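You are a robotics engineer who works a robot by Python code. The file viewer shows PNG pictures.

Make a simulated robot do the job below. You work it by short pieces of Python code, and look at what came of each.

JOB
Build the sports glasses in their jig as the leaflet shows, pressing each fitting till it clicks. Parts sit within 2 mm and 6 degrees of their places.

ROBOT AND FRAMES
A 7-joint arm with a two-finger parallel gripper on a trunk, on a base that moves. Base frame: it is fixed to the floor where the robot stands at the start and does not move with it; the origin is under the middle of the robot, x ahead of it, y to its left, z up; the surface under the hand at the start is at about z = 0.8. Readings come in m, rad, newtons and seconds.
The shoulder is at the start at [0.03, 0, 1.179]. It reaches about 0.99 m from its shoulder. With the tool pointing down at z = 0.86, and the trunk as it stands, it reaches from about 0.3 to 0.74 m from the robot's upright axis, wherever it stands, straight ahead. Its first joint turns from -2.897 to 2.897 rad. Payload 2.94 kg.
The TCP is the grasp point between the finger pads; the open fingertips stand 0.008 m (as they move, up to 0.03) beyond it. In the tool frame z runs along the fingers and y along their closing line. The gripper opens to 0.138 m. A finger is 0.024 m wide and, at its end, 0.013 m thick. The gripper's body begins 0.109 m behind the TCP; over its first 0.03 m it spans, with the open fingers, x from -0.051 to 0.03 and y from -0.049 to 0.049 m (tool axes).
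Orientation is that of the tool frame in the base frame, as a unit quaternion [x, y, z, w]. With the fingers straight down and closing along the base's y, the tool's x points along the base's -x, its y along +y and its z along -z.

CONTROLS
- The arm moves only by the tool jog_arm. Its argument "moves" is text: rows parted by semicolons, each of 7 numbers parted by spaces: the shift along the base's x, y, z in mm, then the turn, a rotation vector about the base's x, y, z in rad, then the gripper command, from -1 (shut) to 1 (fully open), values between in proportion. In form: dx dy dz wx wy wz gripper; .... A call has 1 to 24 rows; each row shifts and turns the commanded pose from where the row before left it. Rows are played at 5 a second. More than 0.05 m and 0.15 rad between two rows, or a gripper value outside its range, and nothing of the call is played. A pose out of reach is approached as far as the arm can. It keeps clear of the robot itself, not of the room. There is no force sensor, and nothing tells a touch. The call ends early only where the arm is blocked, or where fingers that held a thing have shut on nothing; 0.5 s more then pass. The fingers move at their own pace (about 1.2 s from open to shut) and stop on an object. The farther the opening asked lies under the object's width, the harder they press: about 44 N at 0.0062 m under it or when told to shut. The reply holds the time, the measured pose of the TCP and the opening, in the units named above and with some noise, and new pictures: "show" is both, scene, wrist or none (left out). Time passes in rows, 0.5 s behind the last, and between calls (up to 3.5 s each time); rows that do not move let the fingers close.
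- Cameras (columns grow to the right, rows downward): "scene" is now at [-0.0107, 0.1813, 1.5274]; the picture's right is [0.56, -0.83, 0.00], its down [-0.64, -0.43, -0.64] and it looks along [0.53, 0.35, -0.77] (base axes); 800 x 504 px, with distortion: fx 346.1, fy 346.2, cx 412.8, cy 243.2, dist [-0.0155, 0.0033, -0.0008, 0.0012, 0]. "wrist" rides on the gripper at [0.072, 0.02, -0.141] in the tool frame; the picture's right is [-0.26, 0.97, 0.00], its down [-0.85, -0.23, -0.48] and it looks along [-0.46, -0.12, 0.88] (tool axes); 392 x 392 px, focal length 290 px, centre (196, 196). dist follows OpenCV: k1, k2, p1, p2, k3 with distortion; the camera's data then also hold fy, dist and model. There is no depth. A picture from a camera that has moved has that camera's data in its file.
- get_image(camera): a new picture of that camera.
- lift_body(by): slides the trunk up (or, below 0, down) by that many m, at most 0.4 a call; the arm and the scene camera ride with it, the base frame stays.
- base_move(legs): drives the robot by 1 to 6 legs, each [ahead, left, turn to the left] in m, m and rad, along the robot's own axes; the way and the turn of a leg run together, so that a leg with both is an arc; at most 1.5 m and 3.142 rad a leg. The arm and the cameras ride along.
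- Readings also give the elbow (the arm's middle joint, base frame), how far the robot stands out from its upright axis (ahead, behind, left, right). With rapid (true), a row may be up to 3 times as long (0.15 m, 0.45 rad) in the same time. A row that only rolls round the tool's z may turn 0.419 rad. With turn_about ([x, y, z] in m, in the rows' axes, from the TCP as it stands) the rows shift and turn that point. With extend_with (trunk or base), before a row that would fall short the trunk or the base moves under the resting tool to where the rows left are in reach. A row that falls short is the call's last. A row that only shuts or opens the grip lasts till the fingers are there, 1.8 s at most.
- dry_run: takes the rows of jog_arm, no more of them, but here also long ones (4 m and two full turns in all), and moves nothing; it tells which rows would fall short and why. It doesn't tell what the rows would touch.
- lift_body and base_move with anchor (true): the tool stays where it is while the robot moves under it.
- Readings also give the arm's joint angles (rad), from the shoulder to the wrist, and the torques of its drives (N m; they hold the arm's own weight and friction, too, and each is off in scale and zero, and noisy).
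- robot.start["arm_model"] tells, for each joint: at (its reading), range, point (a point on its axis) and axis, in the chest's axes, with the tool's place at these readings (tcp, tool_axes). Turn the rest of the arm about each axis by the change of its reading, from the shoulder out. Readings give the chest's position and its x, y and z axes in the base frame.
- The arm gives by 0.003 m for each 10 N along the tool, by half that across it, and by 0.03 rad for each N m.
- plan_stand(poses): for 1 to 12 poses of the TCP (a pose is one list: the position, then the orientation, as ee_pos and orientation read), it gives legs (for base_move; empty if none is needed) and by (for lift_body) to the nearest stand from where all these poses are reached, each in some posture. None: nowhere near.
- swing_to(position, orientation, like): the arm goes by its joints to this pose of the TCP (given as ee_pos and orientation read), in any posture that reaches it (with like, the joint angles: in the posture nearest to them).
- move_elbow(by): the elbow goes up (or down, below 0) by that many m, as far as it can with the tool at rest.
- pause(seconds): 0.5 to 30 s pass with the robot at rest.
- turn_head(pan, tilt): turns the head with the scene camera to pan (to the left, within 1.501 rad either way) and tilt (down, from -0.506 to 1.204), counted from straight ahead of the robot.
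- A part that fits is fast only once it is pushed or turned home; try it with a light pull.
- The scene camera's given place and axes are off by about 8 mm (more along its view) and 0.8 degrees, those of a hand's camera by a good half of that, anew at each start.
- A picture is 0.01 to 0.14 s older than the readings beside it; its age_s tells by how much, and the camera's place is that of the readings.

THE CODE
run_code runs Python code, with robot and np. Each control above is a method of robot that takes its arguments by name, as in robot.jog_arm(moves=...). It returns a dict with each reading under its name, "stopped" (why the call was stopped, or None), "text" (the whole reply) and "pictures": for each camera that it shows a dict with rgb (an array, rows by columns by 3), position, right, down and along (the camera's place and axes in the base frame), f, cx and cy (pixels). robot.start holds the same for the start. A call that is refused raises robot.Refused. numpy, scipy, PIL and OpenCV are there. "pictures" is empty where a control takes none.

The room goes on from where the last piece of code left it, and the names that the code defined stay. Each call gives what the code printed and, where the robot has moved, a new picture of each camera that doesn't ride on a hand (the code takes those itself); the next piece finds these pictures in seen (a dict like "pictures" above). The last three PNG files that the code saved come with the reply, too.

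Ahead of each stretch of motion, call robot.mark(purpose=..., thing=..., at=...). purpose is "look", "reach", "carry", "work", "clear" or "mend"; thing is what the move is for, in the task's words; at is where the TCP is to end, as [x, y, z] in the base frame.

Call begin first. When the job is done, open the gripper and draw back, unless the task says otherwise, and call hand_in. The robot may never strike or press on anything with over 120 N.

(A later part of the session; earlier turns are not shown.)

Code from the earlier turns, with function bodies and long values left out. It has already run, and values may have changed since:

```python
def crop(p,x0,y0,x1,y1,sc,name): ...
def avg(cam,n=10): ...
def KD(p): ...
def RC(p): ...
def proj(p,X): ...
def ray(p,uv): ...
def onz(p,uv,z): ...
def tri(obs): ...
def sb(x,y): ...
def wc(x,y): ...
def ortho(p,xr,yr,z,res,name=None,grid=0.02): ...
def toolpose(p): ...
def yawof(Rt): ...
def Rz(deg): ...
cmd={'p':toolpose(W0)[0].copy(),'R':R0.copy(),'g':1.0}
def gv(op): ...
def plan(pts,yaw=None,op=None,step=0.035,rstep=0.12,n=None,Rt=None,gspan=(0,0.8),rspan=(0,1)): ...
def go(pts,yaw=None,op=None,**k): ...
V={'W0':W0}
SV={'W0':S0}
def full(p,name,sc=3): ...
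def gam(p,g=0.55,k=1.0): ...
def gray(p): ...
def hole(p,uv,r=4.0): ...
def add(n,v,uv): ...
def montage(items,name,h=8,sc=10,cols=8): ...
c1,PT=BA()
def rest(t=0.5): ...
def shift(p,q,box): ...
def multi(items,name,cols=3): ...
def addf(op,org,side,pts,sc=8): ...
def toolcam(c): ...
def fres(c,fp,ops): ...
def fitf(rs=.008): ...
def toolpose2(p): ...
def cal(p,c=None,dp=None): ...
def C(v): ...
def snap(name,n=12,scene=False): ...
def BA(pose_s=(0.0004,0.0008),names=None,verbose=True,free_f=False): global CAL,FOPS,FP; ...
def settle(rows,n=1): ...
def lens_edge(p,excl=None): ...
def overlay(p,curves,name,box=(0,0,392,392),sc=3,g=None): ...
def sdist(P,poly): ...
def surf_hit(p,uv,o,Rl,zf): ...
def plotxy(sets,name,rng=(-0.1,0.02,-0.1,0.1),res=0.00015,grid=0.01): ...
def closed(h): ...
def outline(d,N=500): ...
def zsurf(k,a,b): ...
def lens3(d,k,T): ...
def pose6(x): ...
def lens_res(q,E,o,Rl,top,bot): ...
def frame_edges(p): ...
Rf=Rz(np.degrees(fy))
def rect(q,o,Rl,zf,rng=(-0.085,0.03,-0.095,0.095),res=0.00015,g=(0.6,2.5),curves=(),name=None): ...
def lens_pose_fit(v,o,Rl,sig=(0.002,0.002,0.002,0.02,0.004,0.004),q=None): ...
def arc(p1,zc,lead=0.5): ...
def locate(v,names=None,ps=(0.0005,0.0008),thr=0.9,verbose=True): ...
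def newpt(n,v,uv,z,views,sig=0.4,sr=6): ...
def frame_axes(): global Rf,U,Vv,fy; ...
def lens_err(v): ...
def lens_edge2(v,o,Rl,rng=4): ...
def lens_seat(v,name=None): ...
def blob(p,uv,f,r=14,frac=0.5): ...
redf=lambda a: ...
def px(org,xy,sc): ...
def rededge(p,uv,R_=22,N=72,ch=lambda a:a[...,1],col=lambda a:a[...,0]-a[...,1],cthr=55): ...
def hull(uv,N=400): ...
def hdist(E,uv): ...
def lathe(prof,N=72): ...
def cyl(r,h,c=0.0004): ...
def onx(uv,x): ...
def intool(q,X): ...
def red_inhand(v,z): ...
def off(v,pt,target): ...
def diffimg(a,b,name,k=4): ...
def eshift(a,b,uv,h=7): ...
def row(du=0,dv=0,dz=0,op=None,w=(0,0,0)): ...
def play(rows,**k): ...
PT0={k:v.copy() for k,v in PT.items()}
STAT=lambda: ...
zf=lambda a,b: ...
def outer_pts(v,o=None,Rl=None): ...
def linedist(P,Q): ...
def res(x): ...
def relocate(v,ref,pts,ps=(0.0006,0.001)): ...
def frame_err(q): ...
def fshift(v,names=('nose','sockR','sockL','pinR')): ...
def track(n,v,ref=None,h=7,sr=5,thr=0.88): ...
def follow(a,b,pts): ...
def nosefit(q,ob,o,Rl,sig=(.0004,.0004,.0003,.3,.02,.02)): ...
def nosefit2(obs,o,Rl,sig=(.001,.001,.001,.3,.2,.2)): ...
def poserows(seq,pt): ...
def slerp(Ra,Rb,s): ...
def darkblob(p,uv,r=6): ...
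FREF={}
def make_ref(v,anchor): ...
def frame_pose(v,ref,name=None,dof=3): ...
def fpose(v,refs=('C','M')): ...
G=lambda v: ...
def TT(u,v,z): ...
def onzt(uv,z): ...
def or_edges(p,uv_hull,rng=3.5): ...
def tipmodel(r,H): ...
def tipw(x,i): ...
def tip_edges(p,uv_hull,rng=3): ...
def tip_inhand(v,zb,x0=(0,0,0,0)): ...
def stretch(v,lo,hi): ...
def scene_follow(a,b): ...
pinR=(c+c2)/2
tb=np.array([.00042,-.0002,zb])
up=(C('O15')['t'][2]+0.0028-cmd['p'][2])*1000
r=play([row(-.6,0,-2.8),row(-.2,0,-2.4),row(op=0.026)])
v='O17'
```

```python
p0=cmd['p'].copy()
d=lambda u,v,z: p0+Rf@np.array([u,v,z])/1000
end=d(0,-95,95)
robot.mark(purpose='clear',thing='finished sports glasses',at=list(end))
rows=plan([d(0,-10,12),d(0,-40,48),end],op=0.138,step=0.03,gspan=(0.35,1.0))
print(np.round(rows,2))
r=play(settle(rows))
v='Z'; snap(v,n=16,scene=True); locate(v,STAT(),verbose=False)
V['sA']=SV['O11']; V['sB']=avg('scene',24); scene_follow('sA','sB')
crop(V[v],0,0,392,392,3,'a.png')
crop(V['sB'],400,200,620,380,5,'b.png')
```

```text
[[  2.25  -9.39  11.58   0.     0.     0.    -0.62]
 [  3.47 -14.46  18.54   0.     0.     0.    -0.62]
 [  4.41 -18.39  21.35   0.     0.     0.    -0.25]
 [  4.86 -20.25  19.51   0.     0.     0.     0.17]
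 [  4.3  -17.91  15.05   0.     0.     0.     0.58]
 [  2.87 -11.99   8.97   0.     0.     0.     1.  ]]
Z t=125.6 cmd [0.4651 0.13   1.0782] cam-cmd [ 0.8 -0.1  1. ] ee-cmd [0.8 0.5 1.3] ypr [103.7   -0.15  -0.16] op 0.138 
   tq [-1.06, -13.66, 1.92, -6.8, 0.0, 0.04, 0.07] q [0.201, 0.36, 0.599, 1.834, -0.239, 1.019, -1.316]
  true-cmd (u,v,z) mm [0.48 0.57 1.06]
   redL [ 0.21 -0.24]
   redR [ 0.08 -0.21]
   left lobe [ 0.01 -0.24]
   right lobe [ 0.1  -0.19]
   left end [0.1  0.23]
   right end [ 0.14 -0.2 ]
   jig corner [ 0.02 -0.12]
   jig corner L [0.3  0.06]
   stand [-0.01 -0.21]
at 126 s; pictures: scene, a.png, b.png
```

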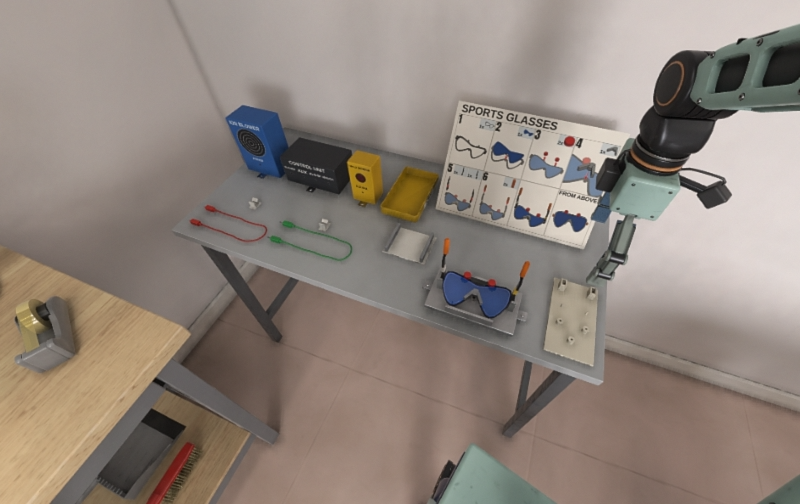

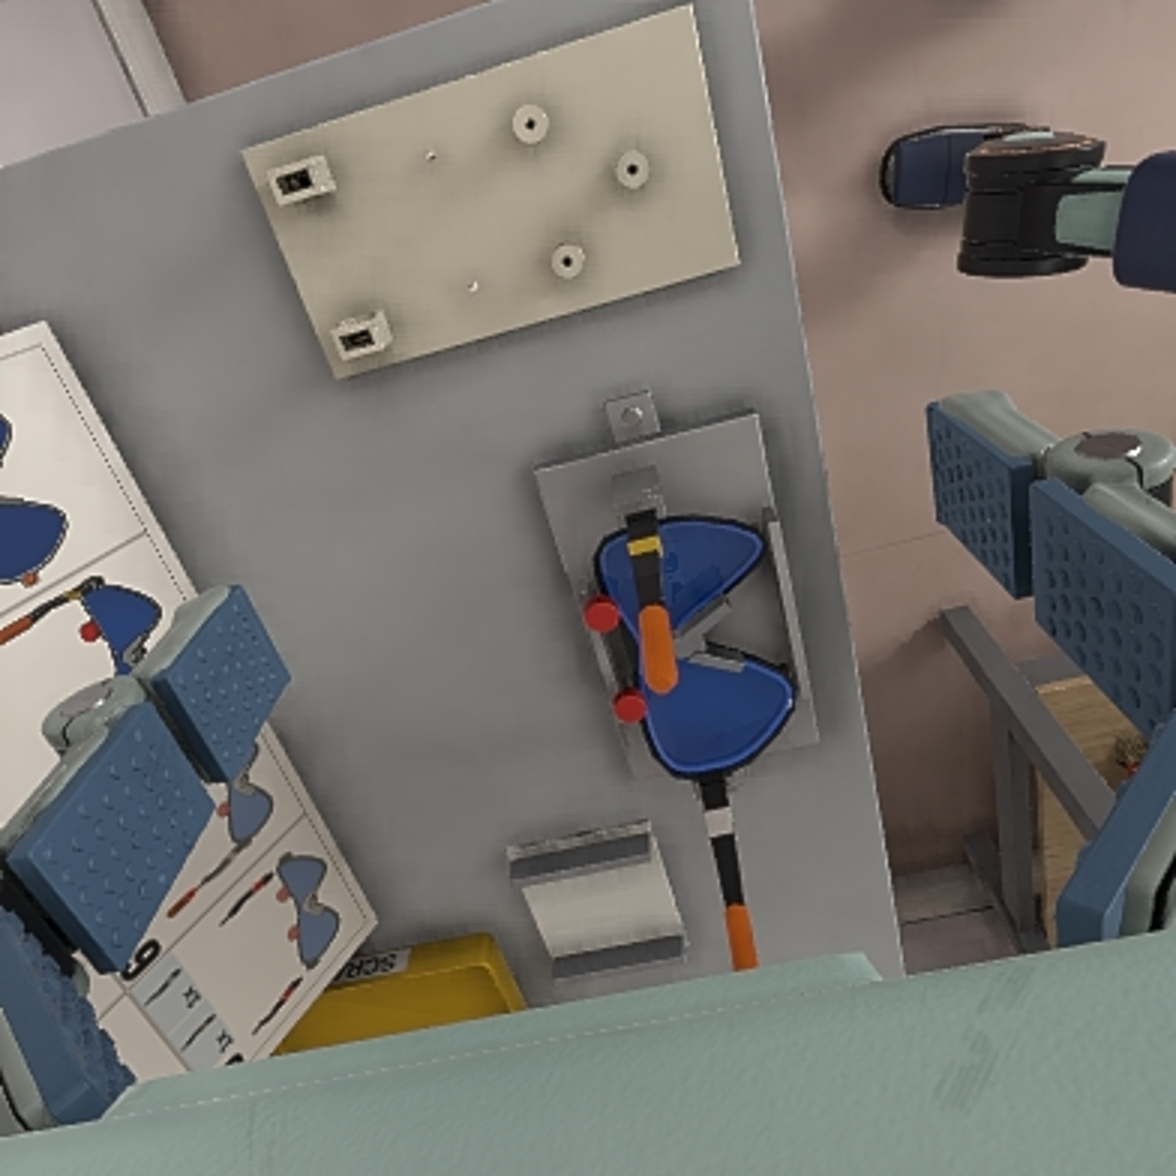

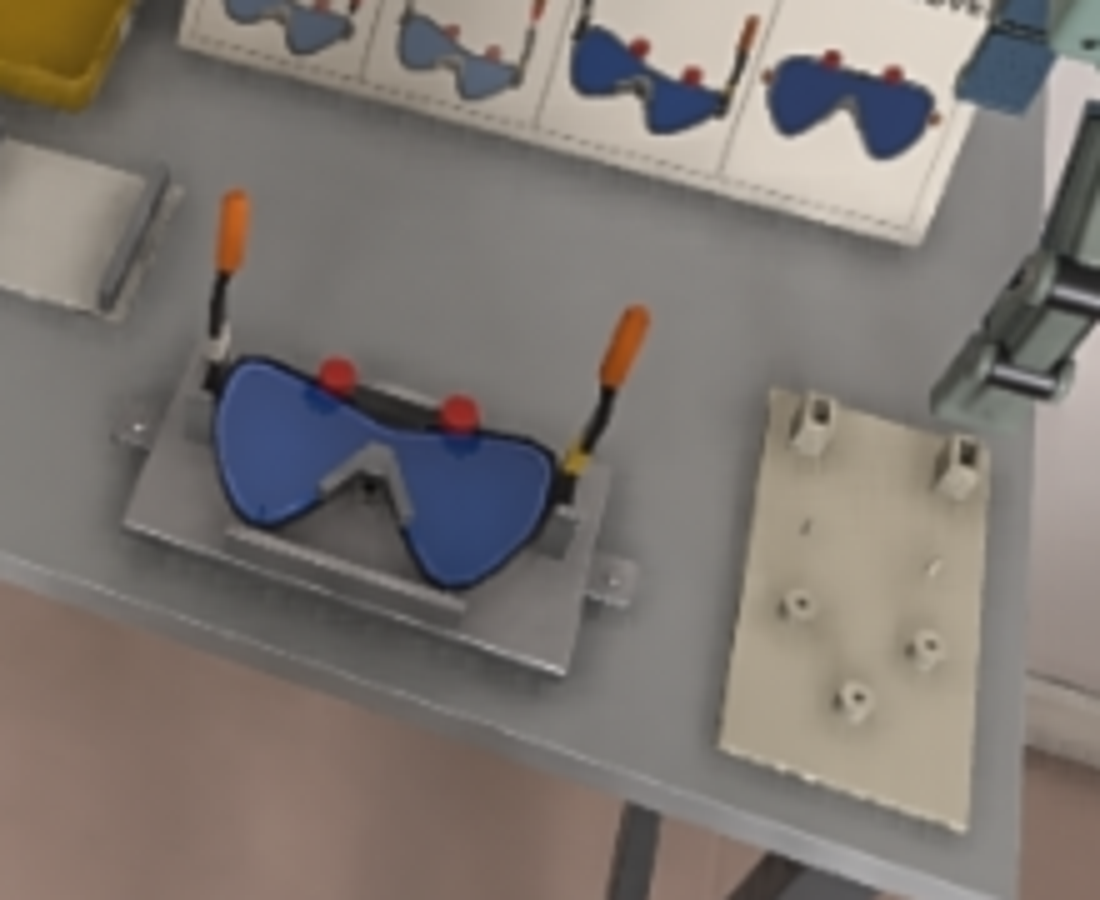

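```python
try: print(frame_pose('Z'))
except Exception as e: print('fp',repr(e))
try: print(lens_seat('Z'))
except Exception as e: print('ls',repr(e))
s0=robot.start['pictures']['scene']; print(s0['position'],V['sB']['position'],s0['along'],V['sB']['along'])
multi([(s0,(160,80,640,400),2),(V['sB'],(160,80,640,400),2)],'b.png',1)
crop(V['Z'],170,125,290,335,5,'a.png')
```

```text
fp TypeError("frame_pose() missing 1 required positional argument: 'ref'")
lens Z 256 brow centre vs nominal [ 0.17 -1.33  0.3 ] ypr [ 0.01  0.41 -0.56] med 0.2
[ 0.0002 -0.0013  0.0003  0.0001  0.0072 -0.0099]
[-0.0107  0.1813  1.5274] [-0.0111  0.1813  1.5274] [ 0.5296  0.3535 -0.7711] [ 0.5298  0.3535 -0.771 ]
at 126 s; pictures: b.png, a.png
```

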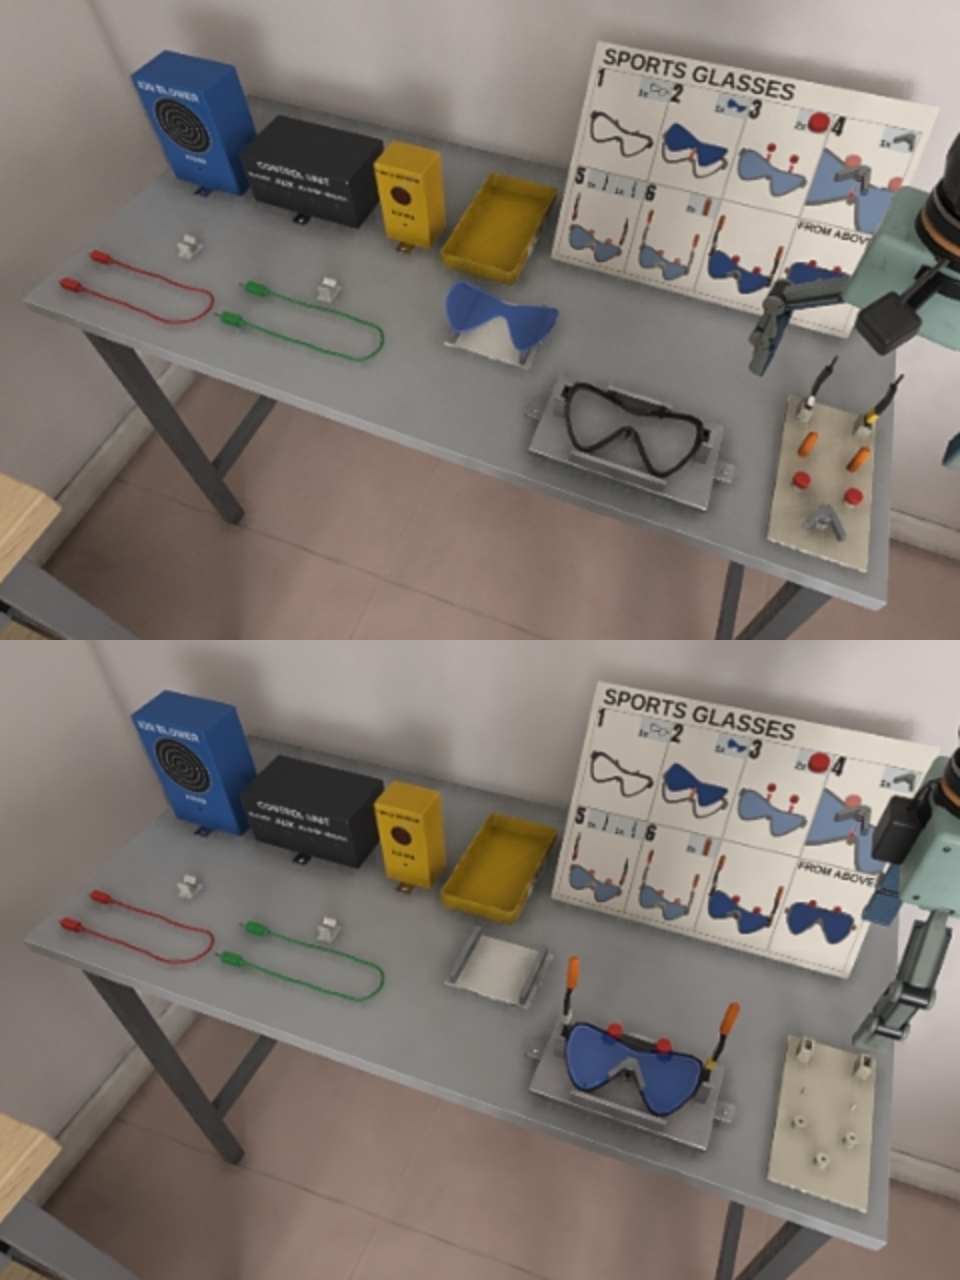

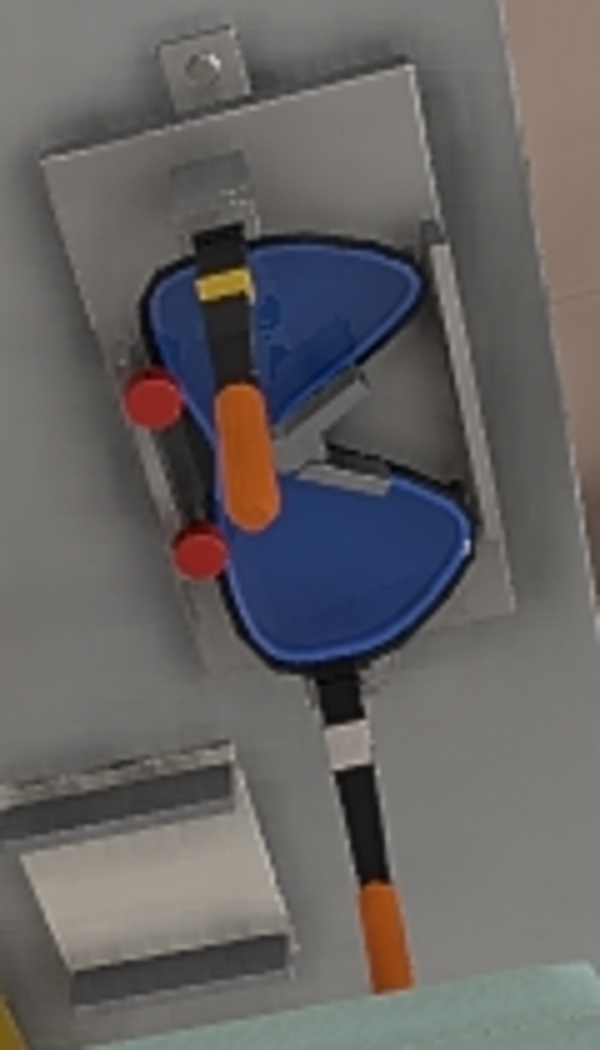

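```python
print('stored frame vs start',((PT['nose']-PT0['nose'])@Rf*1000).round(2))
print(list(FREF))
for ref in FREF:
    try:
        o=frame_pose('Z',ref,'c.png'); print('  nose vs start',((o['nose']-PT0['nose'])@Rf*1000).round(2))
    except Exception as e: print(ref,repr(e))
for k in ['O11','O17','O9']:
    try: lens_seat(k)
    except Exception as e: print(k,repr(e))
lens_seat('Z','d.png')
```

```text
stored frame vs start [0. 0. 0.]
['M', 'Y', 'C', 'D']
frame Z n 309 du,dv [ 0.33 -0.36] yaw 0.05 dz 0.0 [-0.  0.] med 0.91
  nose vs start [ 0.33 -0.38  0.  ]
frame Z n 271 du,dv [ 0.24 -0.56] yaw -0.13 dz 0.0 [-0.  0.] med 0.77
  nose vs start [ 0.25 -0.49  0.  ]
frame Z n 267 du,dv [ 0.4  -0.67] yaw -0.02 dz 0.0 [-0.  0.] med 0.62
  nose vs start [ 0.4  -0.66  0.  ]
frame Z n 168 du,dv [-0.19 -1.19] yaw -0.45 dz 0.0 [-0.  0.] med 0.83
  nose vs start [-0.19 -0.95  0.  ]
lens O11 202 brow centre vs nominal [-0.45 -0.48 -0.58] ypr [ 0.07  0.14 -0.35] med 0.2
lens O17 234 brow centre vs nominal [ 0.14 -0.4  -0.89] ypr [ 0.02  0.1  -0.05] med 0.2
lens O9 0 brow centre vs nominal [0. 0. 0.] ypr [0. 0. 0.] med 0.0
lens Z 256 brow centre vs nominal [ 0.17 -1.33  0.3 ] ypr [ 0.01  0.41 -0.56] med 0.2
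at 126 s; pictures: c.png, d.png
```

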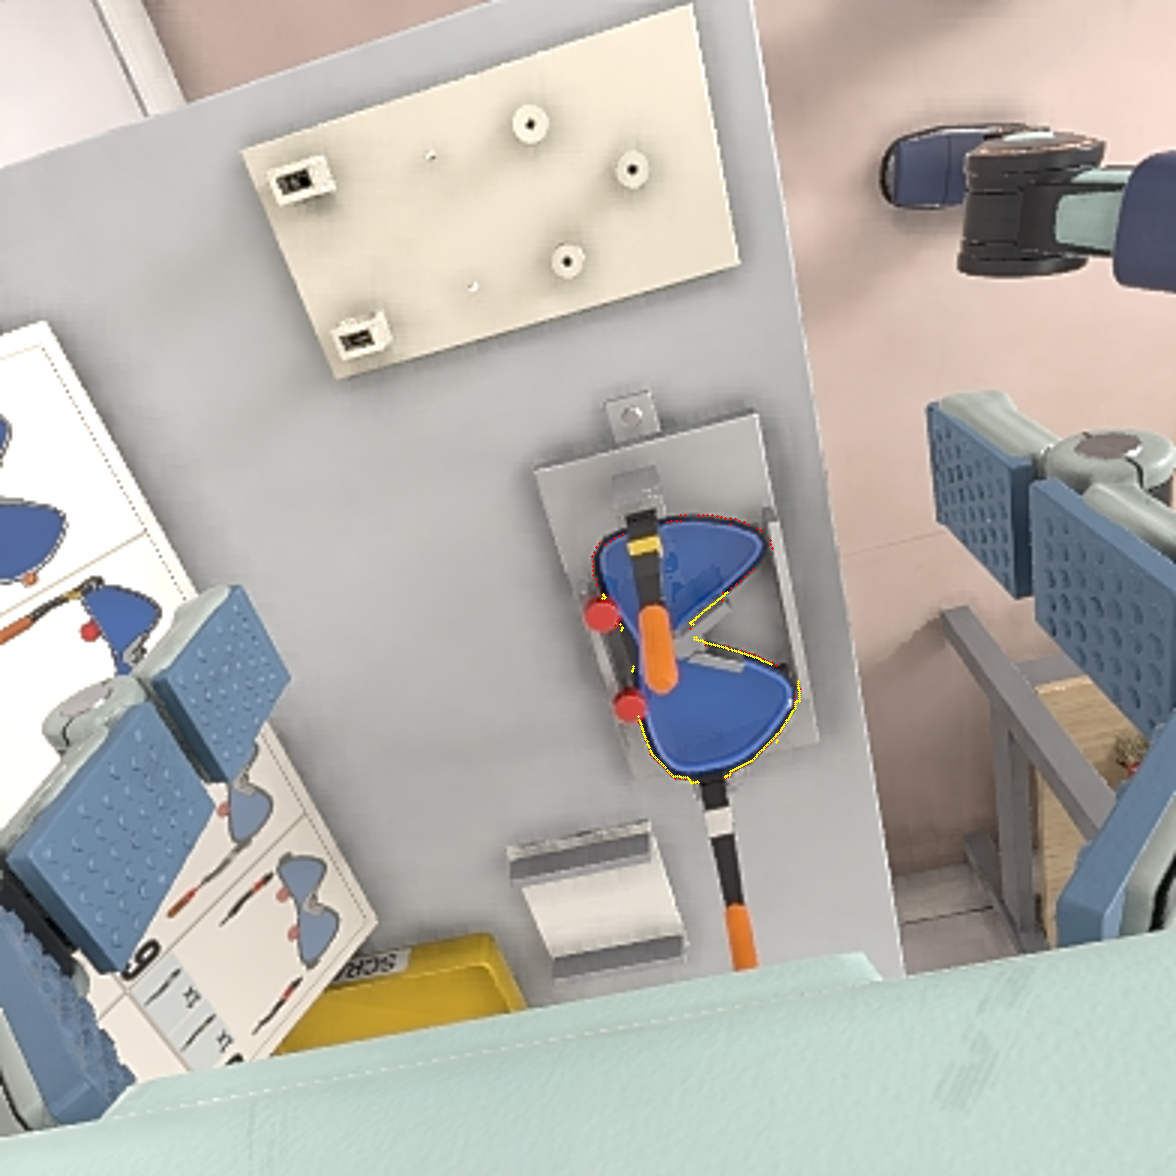

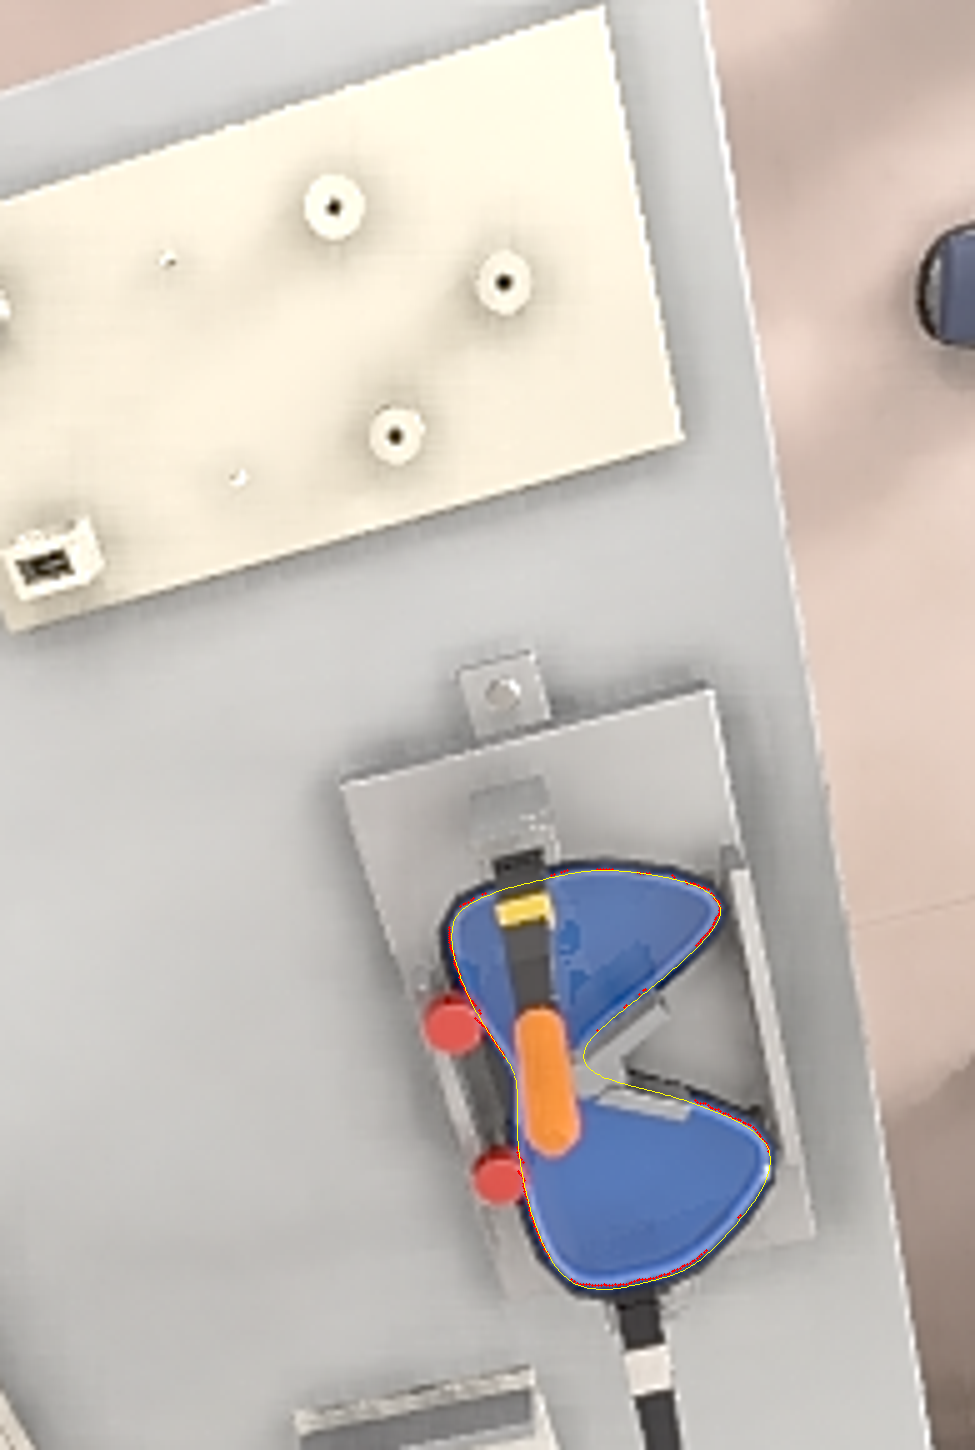

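Request:
hand_in()

```text
Handed in.
```

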